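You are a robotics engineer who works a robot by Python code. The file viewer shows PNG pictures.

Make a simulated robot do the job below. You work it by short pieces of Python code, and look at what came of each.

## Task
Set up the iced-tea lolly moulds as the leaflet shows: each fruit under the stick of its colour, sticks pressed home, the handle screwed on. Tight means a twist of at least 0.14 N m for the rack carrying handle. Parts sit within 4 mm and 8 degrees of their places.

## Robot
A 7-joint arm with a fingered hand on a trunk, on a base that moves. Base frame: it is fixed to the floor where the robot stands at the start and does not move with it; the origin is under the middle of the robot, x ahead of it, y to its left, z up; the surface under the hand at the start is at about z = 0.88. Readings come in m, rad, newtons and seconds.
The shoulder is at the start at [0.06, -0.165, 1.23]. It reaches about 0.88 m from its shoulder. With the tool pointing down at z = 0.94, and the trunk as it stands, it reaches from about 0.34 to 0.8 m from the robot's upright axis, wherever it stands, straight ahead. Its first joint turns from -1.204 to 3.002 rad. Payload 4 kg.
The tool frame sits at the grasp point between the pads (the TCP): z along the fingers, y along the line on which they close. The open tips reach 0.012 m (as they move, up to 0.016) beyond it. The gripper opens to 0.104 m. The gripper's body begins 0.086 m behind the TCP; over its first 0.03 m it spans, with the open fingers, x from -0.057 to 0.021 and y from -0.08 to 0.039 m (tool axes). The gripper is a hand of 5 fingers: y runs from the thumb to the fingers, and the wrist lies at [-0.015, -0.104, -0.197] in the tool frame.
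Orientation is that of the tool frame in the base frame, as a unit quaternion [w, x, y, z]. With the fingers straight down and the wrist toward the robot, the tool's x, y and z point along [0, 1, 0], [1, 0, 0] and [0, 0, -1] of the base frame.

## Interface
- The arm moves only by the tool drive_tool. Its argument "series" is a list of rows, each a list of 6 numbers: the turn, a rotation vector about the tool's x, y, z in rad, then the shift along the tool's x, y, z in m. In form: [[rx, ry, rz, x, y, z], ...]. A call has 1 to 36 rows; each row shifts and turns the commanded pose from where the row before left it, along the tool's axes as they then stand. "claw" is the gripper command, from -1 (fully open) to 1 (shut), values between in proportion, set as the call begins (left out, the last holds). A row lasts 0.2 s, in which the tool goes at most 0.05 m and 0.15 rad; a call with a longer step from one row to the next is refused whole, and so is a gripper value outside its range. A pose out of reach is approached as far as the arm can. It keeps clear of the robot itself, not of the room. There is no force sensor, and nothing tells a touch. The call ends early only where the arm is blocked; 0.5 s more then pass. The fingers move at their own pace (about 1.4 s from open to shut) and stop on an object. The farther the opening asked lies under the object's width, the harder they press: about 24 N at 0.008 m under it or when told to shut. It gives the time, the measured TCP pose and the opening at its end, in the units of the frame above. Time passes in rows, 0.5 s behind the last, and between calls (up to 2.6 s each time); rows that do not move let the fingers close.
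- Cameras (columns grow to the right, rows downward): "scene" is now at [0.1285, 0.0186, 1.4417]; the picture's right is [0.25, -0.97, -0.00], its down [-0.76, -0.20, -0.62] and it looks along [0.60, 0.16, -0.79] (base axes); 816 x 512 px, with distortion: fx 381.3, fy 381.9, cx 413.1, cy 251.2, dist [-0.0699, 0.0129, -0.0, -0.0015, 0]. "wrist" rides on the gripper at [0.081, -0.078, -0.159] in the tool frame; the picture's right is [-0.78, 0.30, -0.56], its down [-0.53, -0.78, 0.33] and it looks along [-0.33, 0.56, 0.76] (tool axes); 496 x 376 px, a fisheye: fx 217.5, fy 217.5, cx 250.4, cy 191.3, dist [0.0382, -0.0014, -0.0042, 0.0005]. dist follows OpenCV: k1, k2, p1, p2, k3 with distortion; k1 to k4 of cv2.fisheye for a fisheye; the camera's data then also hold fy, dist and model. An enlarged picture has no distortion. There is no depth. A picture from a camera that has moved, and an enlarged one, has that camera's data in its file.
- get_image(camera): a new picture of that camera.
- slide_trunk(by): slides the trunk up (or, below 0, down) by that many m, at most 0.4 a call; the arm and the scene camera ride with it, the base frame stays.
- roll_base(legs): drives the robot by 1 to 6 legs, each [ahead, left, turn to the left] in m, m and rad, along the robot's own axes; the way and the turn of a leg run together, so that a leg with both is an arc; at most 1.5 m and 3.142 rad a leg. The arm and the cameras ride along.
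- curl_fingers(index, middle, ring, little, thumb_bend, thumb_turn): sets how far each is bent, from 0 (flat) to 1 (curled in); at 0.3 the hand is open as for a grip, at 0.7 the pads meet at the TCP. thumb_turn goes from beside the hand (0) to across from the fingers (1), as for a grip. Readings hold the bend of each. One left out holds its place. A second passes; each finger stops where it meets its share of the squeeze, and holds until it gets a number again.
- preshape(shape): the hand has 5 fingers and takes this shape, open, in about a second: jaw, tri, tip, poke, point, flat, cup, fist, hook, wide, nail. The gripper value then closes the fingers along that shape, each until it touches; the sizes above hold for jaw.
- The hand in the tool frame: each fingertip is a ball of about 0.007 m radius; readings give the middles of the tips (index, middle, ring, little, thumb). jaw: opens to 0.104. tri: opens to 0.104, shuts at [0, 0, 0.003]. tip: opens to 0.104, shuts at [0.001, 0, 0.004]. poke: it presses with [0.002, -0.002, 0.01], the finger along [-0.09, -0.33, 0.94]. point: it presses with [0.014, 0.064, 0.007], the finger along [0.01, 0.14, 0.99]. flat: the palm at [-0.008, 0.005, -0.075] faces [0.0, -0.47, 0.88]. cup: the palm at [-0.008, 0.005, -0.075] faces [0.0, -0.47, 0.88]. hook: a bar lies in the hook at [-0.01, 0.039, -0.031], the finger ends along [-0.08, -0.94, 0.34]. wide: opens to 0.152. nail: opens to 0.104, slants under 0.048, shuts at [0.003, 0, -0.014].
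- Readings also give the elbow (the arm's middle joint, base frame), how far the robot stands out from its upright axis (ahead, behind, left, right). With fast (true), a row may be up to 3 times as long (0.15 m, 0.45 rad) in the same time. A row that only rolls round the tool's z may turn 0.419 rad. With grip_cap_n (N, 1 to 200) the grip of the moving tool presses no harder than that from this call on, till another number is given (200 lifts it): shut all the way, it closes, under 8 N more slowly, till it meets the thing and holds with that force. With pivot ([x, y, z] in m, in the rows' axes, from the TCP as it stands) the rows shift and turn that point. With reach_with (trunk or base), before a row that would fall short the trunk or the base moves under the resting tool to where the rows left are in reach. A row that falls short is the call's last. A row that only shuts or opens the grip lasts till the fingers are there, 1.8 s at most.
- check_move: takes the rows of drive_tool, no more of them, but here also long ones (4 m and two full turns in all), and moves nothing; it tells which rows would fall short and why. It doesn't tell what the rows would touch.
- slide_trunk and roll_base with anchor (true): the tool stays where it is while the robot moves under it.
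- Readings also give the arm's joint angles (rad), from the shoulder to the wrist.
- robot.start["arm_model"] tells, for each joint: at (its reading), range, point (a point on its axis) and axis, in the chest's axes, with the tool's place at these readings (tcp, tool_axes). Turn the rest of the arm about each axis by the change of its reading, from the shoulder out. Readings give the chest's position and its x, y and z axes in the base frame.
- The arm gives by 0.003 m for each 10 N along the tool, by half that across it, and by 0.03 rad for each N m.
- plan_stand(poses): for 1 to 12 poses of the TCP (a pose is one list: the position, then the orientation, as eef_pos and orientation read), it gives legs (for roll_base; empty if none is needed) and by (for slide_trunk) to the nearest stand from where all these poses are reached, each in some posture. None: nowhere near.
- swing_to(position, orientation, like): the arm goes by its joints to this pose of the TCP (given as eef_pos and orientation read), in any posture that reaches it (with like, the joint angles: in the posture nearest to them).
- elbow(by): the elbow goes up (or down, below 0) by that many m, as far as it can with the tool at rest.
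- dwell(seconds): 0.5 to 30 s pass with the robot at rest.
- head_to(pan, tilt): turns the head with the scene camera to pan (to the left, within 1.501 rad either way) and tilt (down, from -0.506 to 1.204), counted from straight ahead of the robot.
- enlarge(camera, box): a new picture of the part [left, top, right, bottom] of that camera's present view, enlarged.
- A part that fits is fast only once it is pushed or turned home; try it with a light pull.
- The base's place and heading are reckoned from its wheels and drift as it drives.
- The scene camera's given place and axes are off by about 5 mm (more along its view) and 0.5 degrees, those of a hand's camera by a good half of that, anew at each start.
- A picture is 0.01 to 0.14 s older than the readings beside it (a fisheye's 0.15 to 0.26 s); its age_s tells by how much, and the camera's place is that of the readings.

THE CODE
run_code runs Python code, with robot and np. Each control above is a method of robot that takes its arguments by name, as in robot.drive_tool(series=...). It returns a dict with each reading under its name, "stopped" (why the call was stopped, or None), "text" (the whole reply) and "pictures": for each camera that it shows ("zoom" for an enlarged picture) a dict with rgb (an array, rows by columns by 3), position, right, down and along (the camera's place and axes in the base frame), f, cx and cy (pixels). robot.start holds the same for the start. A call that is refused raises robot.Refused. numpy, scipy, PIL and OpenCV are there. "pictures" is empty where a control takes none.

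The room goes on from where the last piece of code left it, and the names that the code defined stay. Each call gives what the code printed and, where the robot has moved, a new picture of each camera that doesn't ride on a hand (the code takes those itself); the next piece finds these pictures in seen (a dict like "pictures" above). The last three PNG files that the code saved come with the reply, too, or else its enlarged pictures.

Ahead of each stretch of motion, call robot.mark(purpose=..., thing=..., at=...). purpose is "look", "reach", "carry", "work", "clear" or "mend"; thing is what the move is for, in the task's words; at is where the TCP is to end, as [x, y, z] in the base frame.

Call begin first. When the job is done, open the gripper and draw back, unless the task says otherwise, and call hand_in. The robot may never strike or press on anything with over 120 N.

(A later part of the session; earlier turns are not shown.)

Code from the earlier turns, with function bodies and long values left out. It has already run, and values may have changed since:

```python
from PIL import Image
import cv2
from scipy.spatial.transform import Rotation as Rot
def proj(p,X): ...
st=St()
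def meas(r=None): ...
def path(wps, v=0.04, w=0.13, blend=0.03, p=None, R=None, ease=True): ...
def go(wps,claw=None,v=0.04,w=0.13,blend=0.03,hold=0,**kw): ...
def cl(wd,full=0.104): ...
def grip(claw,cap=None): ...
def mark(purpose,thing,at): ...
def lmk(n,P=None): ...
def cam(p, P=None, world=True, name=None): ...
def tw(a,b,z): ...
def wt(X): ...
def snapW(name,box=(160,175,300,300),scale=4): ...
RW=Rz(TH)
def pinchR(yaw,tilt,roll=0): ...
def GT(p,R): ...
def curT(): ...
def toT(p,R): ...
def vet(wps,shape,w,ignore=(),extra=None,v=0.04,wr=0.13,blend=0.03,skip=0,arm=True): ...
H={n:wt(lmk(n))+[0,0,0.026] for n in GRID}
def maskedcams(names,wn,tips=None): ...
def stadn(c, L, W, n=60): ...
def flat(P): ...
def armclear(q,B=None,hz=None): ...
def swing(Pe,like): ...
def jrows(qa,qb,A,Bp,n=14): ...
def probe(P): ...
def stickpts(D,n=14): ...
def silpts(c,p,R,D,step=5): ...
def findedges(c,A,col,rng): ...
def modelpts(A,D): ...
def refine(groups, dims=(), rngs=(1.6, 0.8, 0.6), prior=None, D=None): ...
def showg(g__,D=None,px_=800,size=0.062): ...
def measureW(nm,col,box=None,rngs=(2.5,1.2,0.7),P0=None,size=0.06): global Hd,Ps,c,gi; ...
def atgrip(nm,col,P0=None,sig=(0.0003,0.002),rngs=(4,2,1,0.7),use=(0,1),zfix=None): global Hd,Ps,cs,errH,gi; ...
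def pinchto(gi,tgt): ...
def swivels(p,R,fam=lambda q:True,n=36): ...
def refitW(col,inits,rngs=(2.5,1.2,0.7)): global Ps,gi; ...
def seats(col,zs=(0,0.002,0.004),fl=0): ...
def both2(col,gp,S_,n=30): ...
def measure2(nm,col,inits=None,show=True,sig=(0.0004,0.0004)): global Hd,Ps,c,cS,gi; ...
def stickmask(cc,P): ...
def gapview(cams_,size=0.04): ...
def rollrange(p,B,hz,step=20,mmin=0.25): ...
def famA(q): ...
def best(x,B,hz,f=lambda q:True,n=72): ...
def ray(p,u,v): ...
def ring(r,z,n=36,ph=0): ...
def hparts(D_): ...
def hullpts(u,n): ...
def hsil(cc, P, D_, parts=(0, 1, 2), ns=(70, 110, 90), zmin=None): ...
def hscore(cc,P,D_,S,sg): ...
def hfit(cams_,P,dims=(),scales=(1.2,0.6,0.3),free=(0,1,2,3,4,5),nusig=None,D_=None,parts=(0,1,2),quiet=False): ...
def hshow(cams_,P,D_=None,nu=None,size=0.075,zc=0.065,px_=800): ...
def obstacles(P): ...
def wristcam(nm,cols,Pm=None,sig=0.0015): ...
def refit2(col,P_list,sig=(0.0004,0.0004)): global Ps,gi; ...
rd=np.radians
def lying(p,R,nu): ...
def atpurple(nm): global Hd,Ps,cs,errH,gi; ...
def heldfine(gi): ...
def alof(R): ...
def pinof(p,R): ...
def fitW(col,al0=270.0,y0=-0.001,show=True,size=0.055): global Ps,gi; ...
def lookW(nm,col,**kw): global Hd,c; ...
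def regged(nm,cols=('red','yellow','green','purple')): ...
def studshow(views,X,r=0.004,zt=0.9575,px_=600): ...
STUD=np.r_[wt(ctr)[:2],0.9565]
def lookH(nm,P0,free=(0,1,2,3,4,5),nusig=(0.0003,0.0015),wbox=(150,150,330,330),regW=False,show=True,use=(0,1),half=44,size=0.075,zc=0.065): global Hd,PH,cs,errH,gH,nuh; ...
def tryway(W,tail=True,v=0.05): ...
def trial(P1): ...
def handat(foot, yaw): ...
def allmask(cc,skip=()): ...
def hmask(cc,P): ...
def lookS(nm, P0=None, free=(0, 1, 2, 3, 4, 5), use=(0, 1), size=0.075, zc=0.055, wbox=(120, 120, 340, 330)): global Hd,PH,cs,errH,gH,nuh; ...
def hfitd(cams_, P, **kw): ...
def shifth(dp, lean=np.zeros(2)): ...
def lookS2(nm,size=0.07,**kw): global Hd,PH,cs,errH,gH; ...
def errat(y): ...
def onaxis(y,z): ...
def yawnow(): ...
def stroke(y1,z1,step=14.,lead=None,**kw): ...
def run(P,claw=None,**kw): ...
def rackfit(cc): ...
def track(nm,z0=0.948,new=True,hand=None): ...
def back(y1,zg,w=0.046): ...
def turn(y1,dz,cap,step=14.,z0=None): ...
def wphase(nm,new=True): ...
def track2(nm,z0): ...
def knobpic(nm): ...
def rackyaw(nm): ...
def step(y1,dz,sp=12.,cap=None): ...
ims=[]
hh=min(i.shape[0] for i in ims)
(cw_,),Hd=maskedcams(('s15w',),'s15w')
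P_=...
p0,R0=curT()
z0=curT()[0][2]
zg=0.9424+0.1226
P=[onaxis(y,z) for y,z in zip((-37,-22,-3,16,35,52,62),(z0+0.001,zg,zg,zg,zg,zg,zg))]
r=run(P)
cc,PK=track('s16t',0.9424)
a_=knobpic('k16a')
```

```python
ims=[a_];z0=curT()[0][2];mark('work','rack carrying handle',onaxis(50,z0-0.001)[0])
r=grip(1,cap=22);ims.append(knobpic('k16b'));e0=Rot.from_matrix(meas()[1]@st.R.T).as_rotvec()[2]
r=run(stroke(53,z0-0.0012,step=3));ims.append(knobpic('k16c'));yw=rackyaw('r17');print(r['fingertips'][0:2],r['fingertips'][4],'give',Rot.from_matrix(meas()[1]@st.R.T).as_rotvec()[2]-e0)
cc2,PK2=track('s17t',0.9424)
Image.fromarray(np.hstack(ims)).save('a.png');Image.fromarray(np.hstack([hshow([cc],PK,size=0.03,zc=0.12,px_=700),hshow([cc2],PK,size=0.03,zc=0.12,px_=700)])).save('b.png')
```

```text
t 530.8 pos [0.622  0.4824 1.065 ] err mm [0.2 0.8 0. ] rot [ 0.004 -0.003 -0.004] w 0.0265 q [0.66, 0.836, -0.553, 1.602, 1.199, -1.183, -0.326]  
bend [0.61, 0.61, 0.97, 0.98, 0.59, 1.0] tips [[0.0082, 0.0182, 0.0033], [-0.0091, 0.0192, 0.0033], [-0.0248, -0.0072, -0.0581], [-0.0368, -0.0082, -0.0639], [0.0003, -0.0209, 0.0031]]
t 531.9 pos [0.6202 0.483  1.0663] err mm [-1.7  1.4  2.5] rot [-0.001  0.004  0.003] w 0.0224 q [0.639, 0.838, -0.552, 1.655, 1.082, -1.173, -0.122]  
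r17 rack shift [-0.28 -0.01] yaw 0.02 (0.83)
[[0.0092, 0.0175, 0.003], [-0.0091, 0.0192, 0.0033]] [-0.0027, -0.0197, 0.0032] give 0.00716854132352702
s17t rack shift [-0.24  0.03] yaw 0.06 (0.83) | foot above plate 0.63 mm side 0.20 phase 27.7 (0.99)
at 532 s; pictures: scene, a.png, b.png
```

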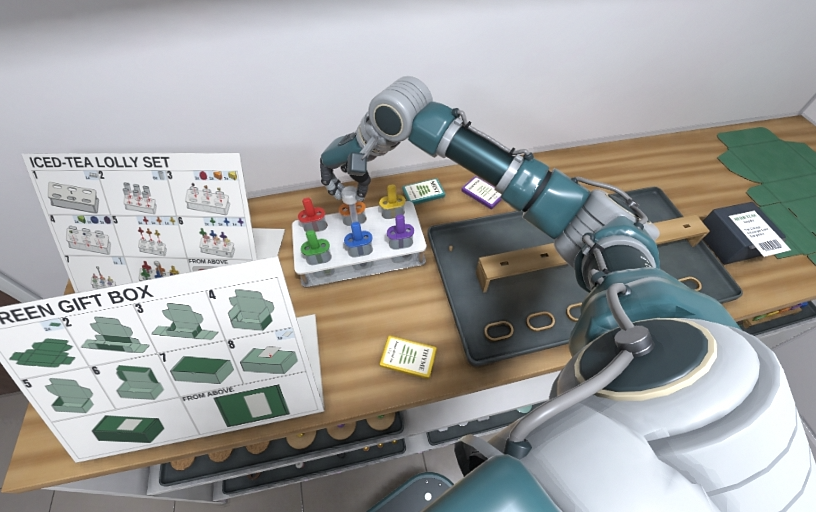

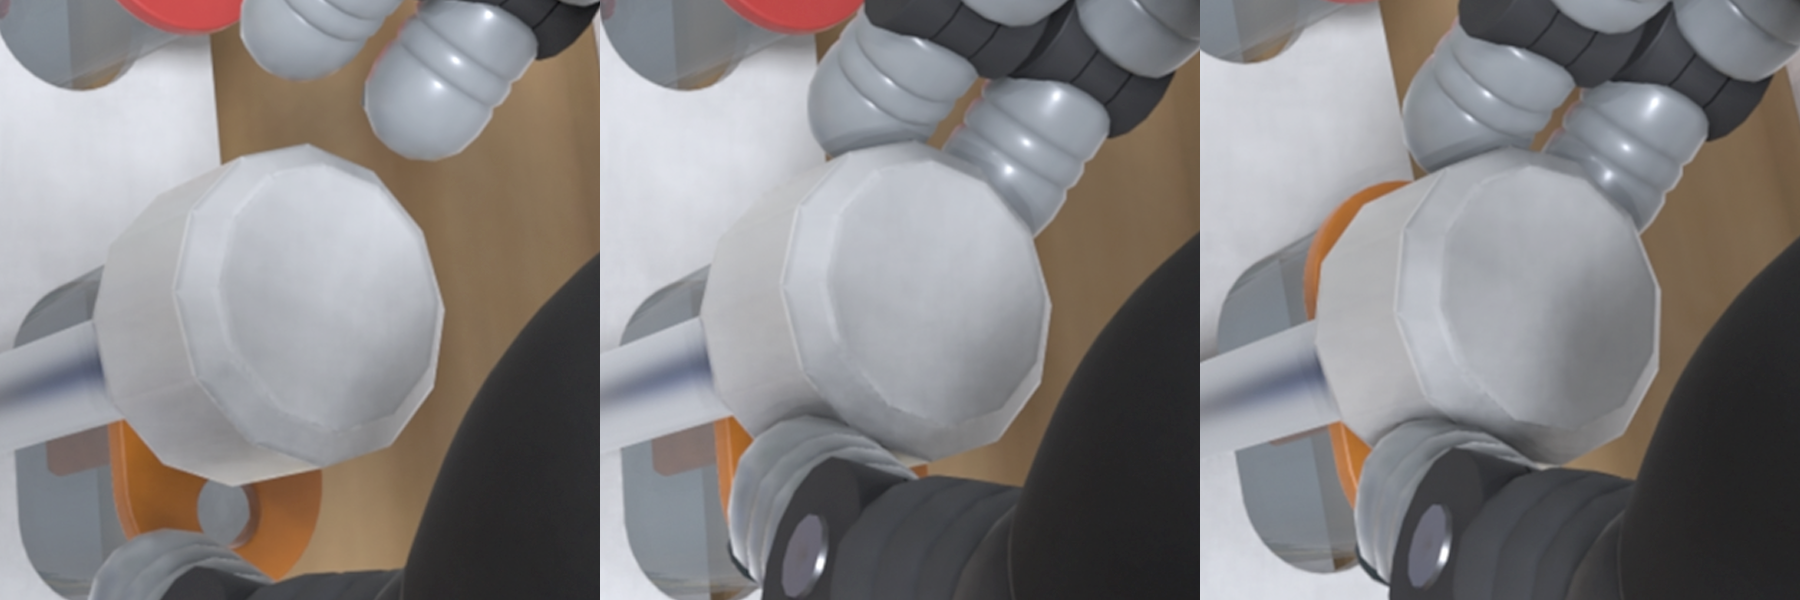

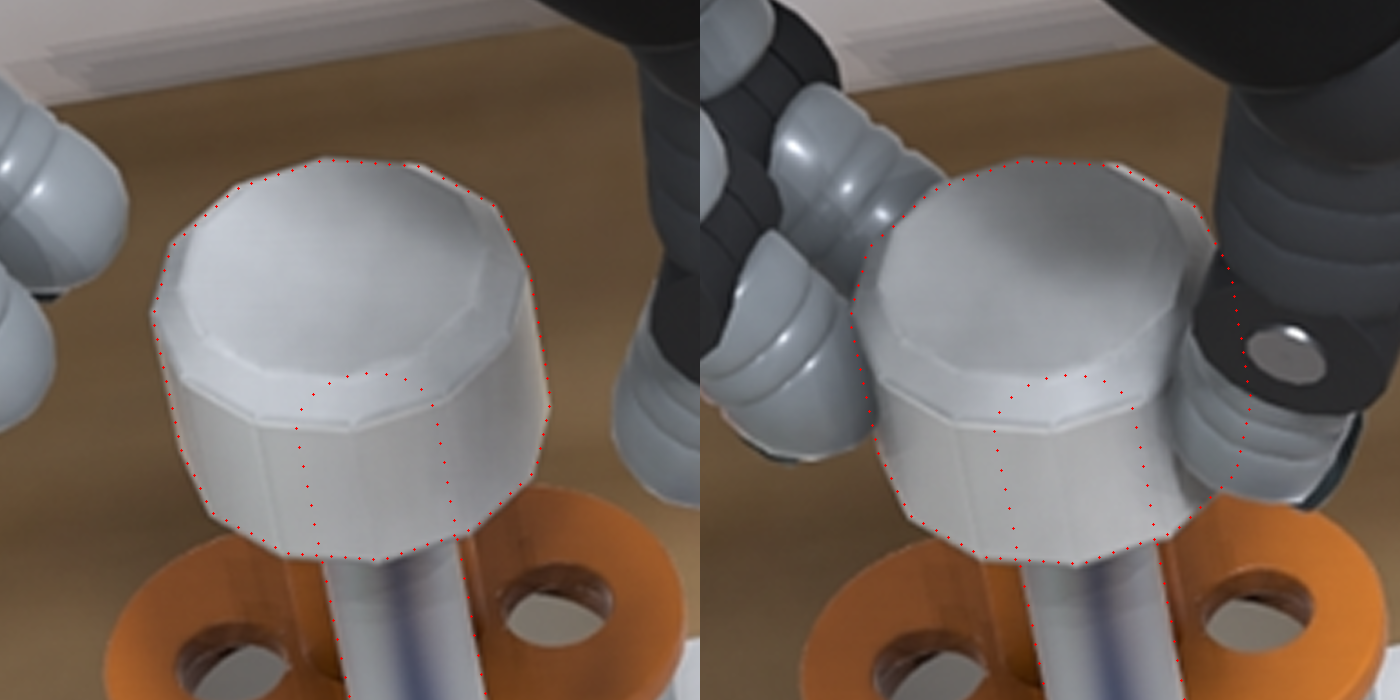

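```python
z0=curT()[0][2];ims=[ims[-1]]
r=run(stroke(49,z0-0.0003,step=2));ims.append(knobpic('k16d'));yw=rackyaw('r18');print(r['fingertips'][0:2],r['fingertips'][4],'give',Rot.from_matrix(meas()[1]@st.R.T).as_rotvec()[2]-e0)
cc3,PK3=track('s18t',0.9424)
Image.fromarray(np.hstack(ims)).save('a.png');Image.fromarray(np.hstack([hshow([cc2],PK,size=0.03,zc=0.12,px_=700),hshow([cc3],PK,size=0.03,zc=0.12,px_=700)])).save('b.png')
```

```text
t 532.7 pos [0.6202 0.4832 1.0661] err mm [-1.7  1.6  2.6] rot [0.    0.    0.009] w 0.0217 q [0.625, 0.836, -0.548, 1.679, 1.025, -1.171, -0.033]  
r18 rack shift [-0.24  0.01] yaw 0.04 (0.82)
[[0.0092, 0.0175, 0.003], [-0.0091, 0.0198, 0.004]] [-0.0026, -0.0203, 0.0022] give 0.0124312294038902
s18t rack shift [-0.21  0.03] yaw 0.05 (0.83) | foot above plate 0.66 mm side 0.20 phase 27.4 (0.99)
at 533 s; pictures: scene, a.png, b.png
```

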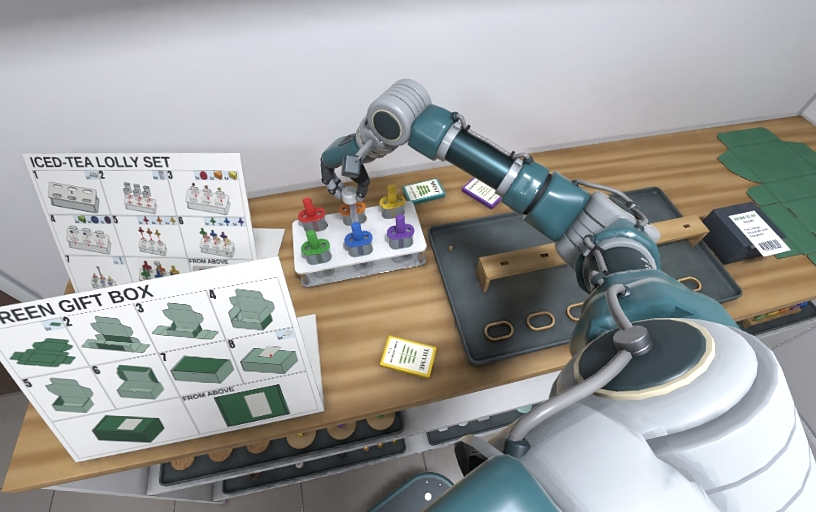

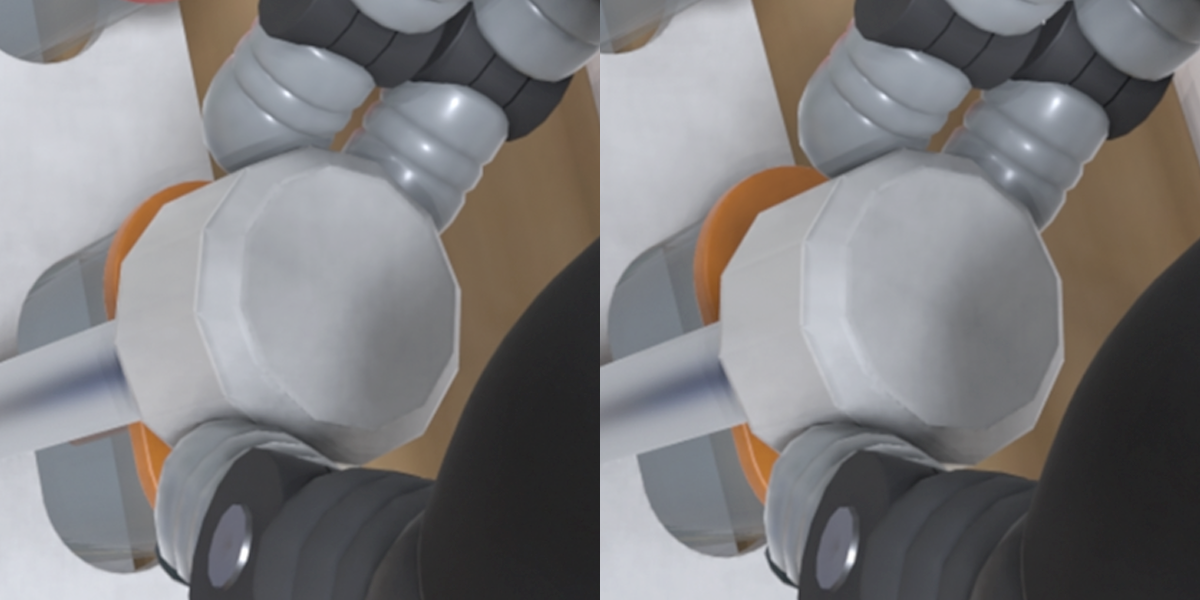

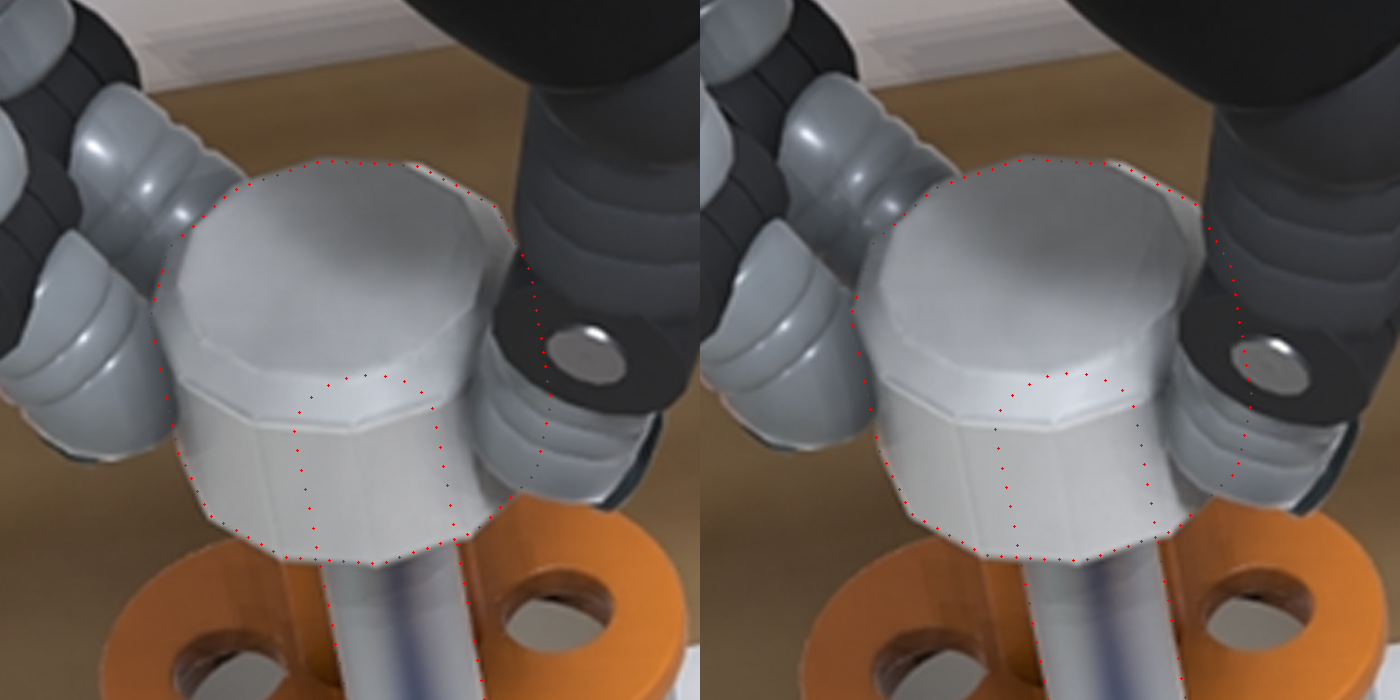

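```python
p0,R0=curT();print(p0,yawnow())
pc,Rc=toT(st.p,st.R);print(pc)
up=np.r_[pc[:2],1.135];end=np.array([0.60,0.27,1.17])
W=[GT(up,Rc),GT(end,pinchR(rd(45),0))]
print(vet(W,'tri',0.07))
```

```text
[0.6756 0.4097 1.0635] 49.00000000000001
[0.6756 0.4097 1.0635]
7 rows; least clearances [((51.3, 'orange stick', 'middle'), 0), ((86.1, 'orange stick', 'middle'), 1), ((105.9, 'orange stick', 'middle'), 2)]
every row is in reach

True
at 533 s; pictures: scene
```

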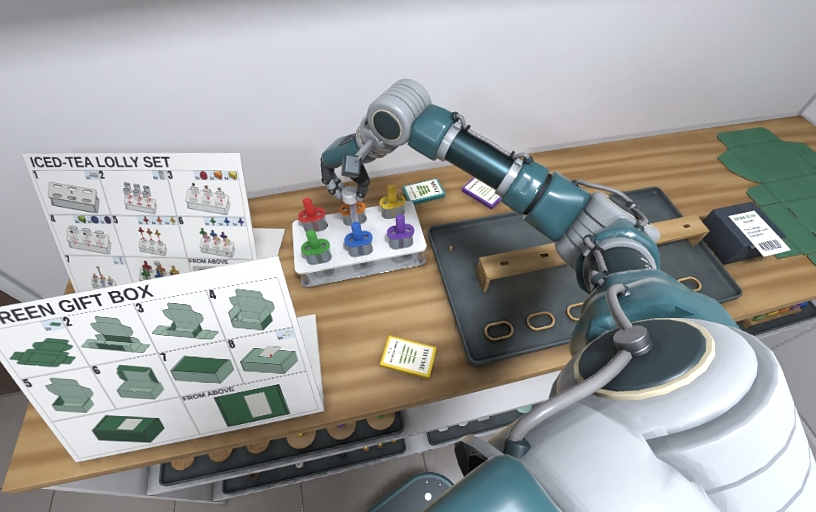

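```python
mark('clear','rack carrying handle',tw(*end))
r=grip(cl(0.056))
print(r['text'][:900])
z=robot.enlarge(camera='scene',box=[280,150,440,295])
```

```text
t 534.4 pos [0.6217 0.4816 1.0641] err mm [-0.2 -0.   0.6] rot [-0.001  0.003 -0.002] w 0.0558 q [0.625, 0.836, -0.55, 1.681, 1.014, -1.173, -0.021]  
bend [0.48, 0.49, 0.96, 0.97, 0.49, 1.0] tips [[0.0091, 0.0349, 0.0035], [-0.0092, 0.0352, 0.0041], [-0.0248, -0.006, -0.0569], [-0.037, -0.0084, -0.0628], [0.0, -0.0365, 0.0024]]
time_s: 534.4
eef_pos: [0.6217, 0.4816, 1.0641]
orientation: [-0.001, 0.299, 0.954, -0.001]
width: 0.0558
shape: tri
bend: [0.48, 0.49, 0.96, 0.97, 0.49, 1.0]
fingertips: [[0.0091, 0.0349, 0.0035], [-0.0092, 0.0352, 0.0041], [-0.0248, -0.006, -0.0569], [-0.037, -0.0084, -0.0628], [0.0, -0.0365, 0.0024]]
joint angles: [0.625, 0.836, -0.55, 1.681, 1.014, -1.173, -0.021]
elbow: [0.3761, 0.147, 1.197]
joints allow a turn about the tool's z of: [1.571, -2.793]
trunk travel left (down, up): [-0.873, 0.037]
robot x, y, heading: [-0.0022, 0.4113, 0.48]
stands out: [0.656, 0.24, 0.24, 0.494]
chest position: [-0.0002, 0.4097, 1.3783]
chest axes: [[0.8853, 0.4651, -0.0023], [-0.465, 0.8853, 0.0032], [0.0035, -0.0017, 1.0]]
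head pan, tilt: [-0.602, 0.949]
at 534 s; pictures: scene, 2261_zoom.png
```

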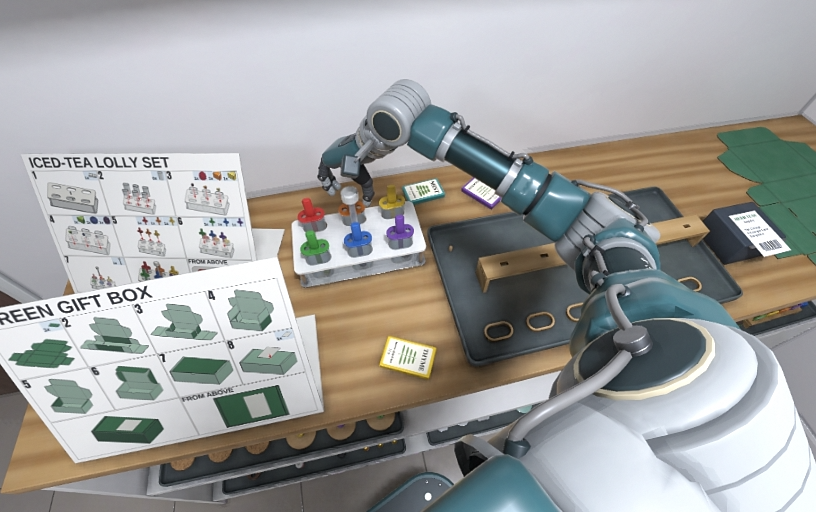

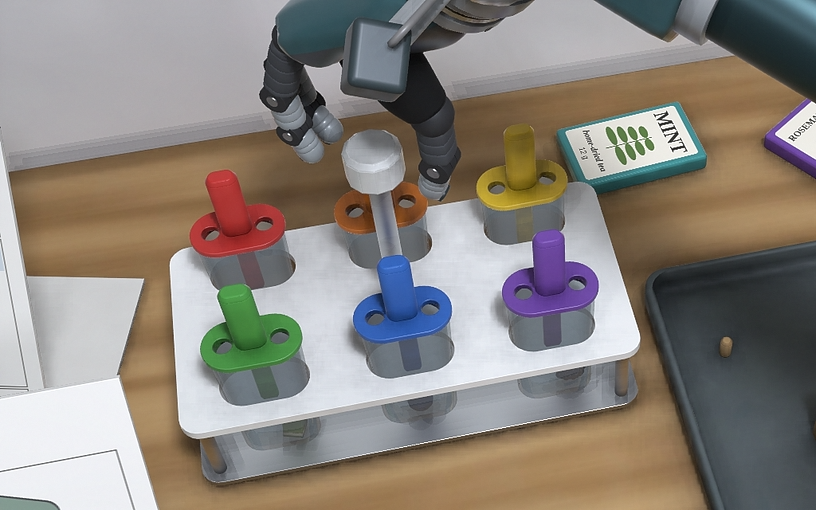

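```python
P=path(W,0.035,0.13,0.02)
for p_,R_ in P: print(toT(p_,R_)[0])
r=run(P,claw=-1)
print(r['text'][:400])
z1=robot.enlarge(camera='scene',box=[280,160,440,295])
```

```text
[0.6756 0.4097 1.0819]
[0.6755 0.4097 1.1153]
[0.6688 0.3972 1.1373]
[0.6536 0.3691 1.1452]
[0.6381 0.3404 1.1524]
[0.6225 0.3117 1.1596]
[0.607  0.2829 1.1668]
[0.6  0.27 1.17]
t 536.5 pos [0.5621 0.3309 1.1704] err mm [-0.  -3.5  0.4] rot [0.004 0.001 0.001] w 0.098 q [0.096, 1.623, -0.175, 2.023, 1.559, -0.829, 0.042]  
time_s: 536.5
eef_pos: [0.5621, 0.3309, 1.1704]
orientation: [-0.001, 0.331, 0.944, 0.002]
width: 0.098
shape: tri
bend: [0.3, 0.3, 0.95, 0.96, 0.34, 0.97]
fingertips: [[0.0089, 0.0579, 0.0035], [-0.008, 0.0587, 0.0049], [-0.0257, -0.0073, -0.0548], [-0.0356, -0.0079, -0.0609], [0.0003, -0.0587, 0.0016]]
joint angles: [0.096, 1.623, -0.175, 2.023, 1.559, -0.829, 0.042]
elbow: [0.2976, 0.0032, 1.39
at 537 s; pictures: scene, 2265_zoom.png
```

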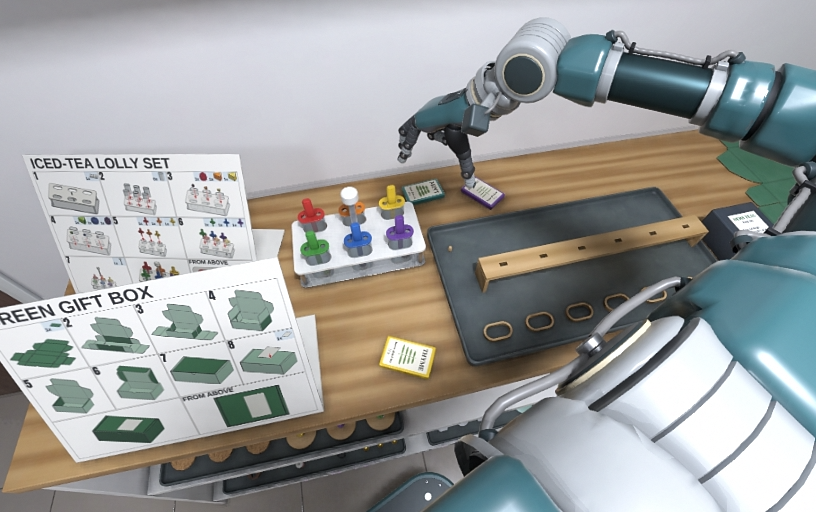

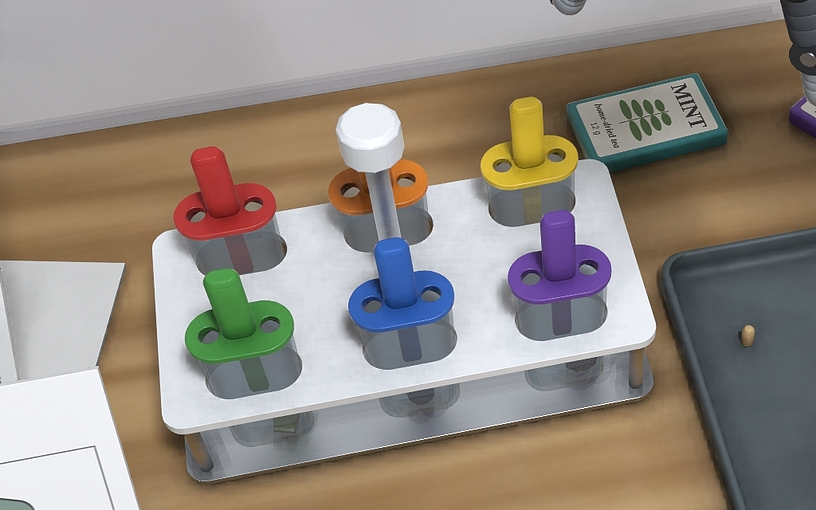

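```python
from PIL import Image
w=robot.get_image(camera='wrist')['pictures']['wrist']
Image.fromarray(w['rgb']).resize((992,752),Image.LANCZOS).save('final_wrist.png')
z=robot.enlarge(camera='scene',box=[290,180,430,290])['pictures']['zoom']
Image.fromarray(z['rgb']).save('final_rack.png')
z=robot.enlarge(camera='scene',box=[20,145,260,300])['pictures']['zoom']
Image.fromarray(z['rgb']).save('final_leaf.png')
```

```text
at 537 s; pictures: final_wrist.png, final_rack.png, final_leaf.png
```

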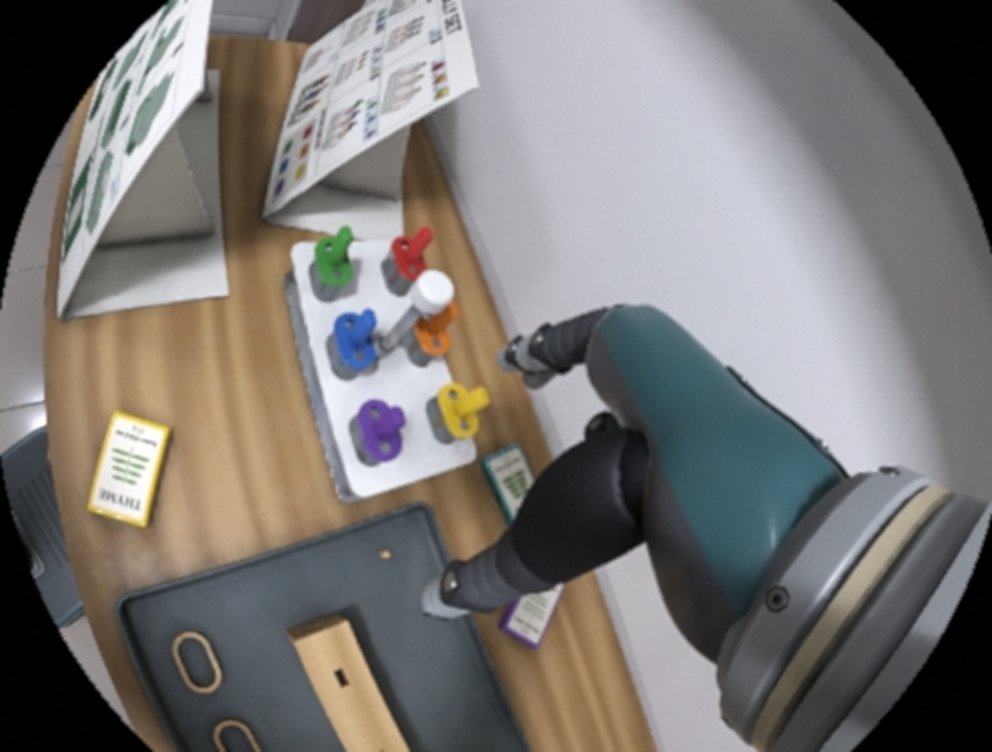

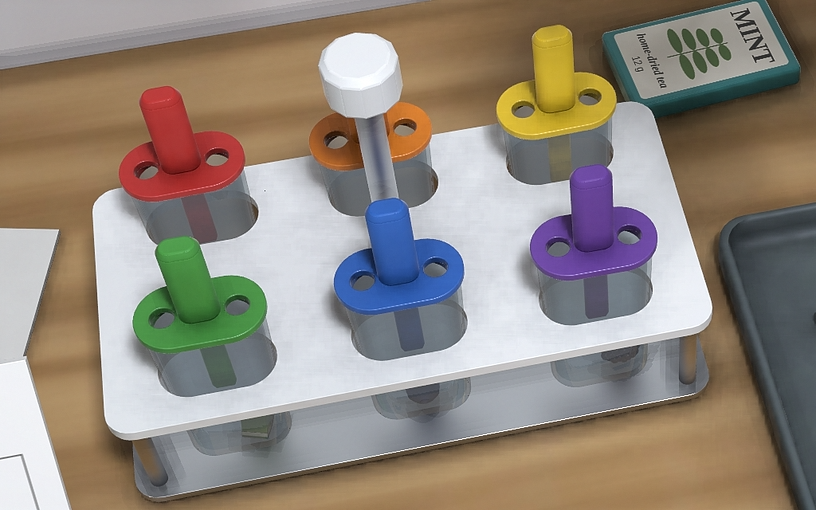

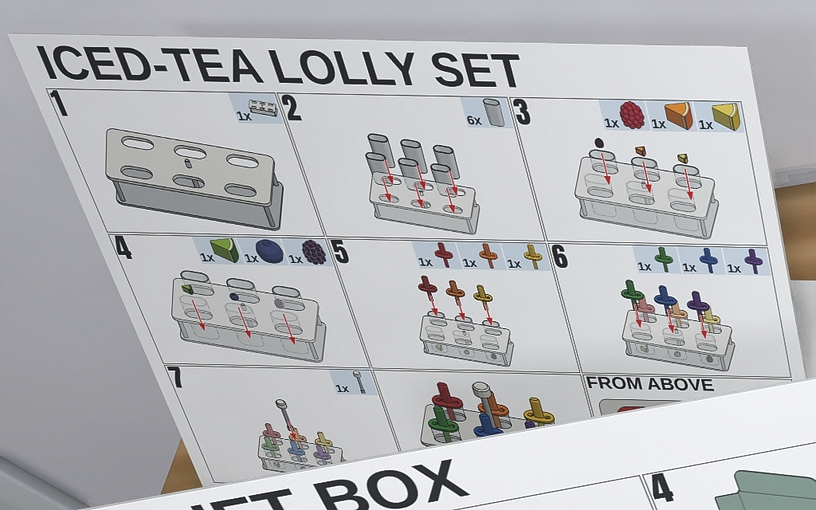

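```python
cc,Pk=track('fin',0.9424)
z=robot.enlarge(camera='wrist',box=[135,105,255,255])['pictures']['zoom']
Image.fromarray(z['rgb']).save('final_wzoom.png')
```

```text
fin rack shift [0.85 0.27] yaw 0.09 (0.85) | foot above plate 0.25 mm side 0.38 phase 25.0 (1.00)
at 537 s; pictures: final_wzoom.png
```

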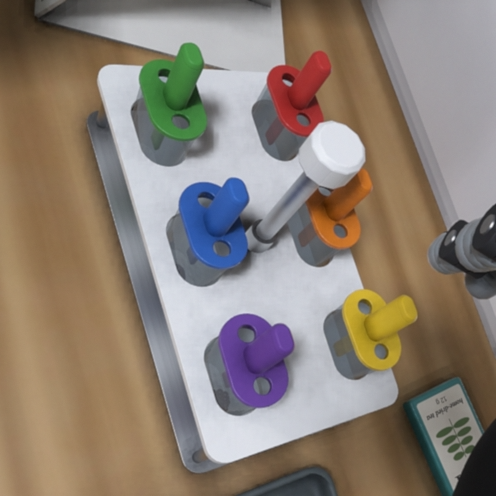

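Request:
hand_in()

```text
Handed in.
```

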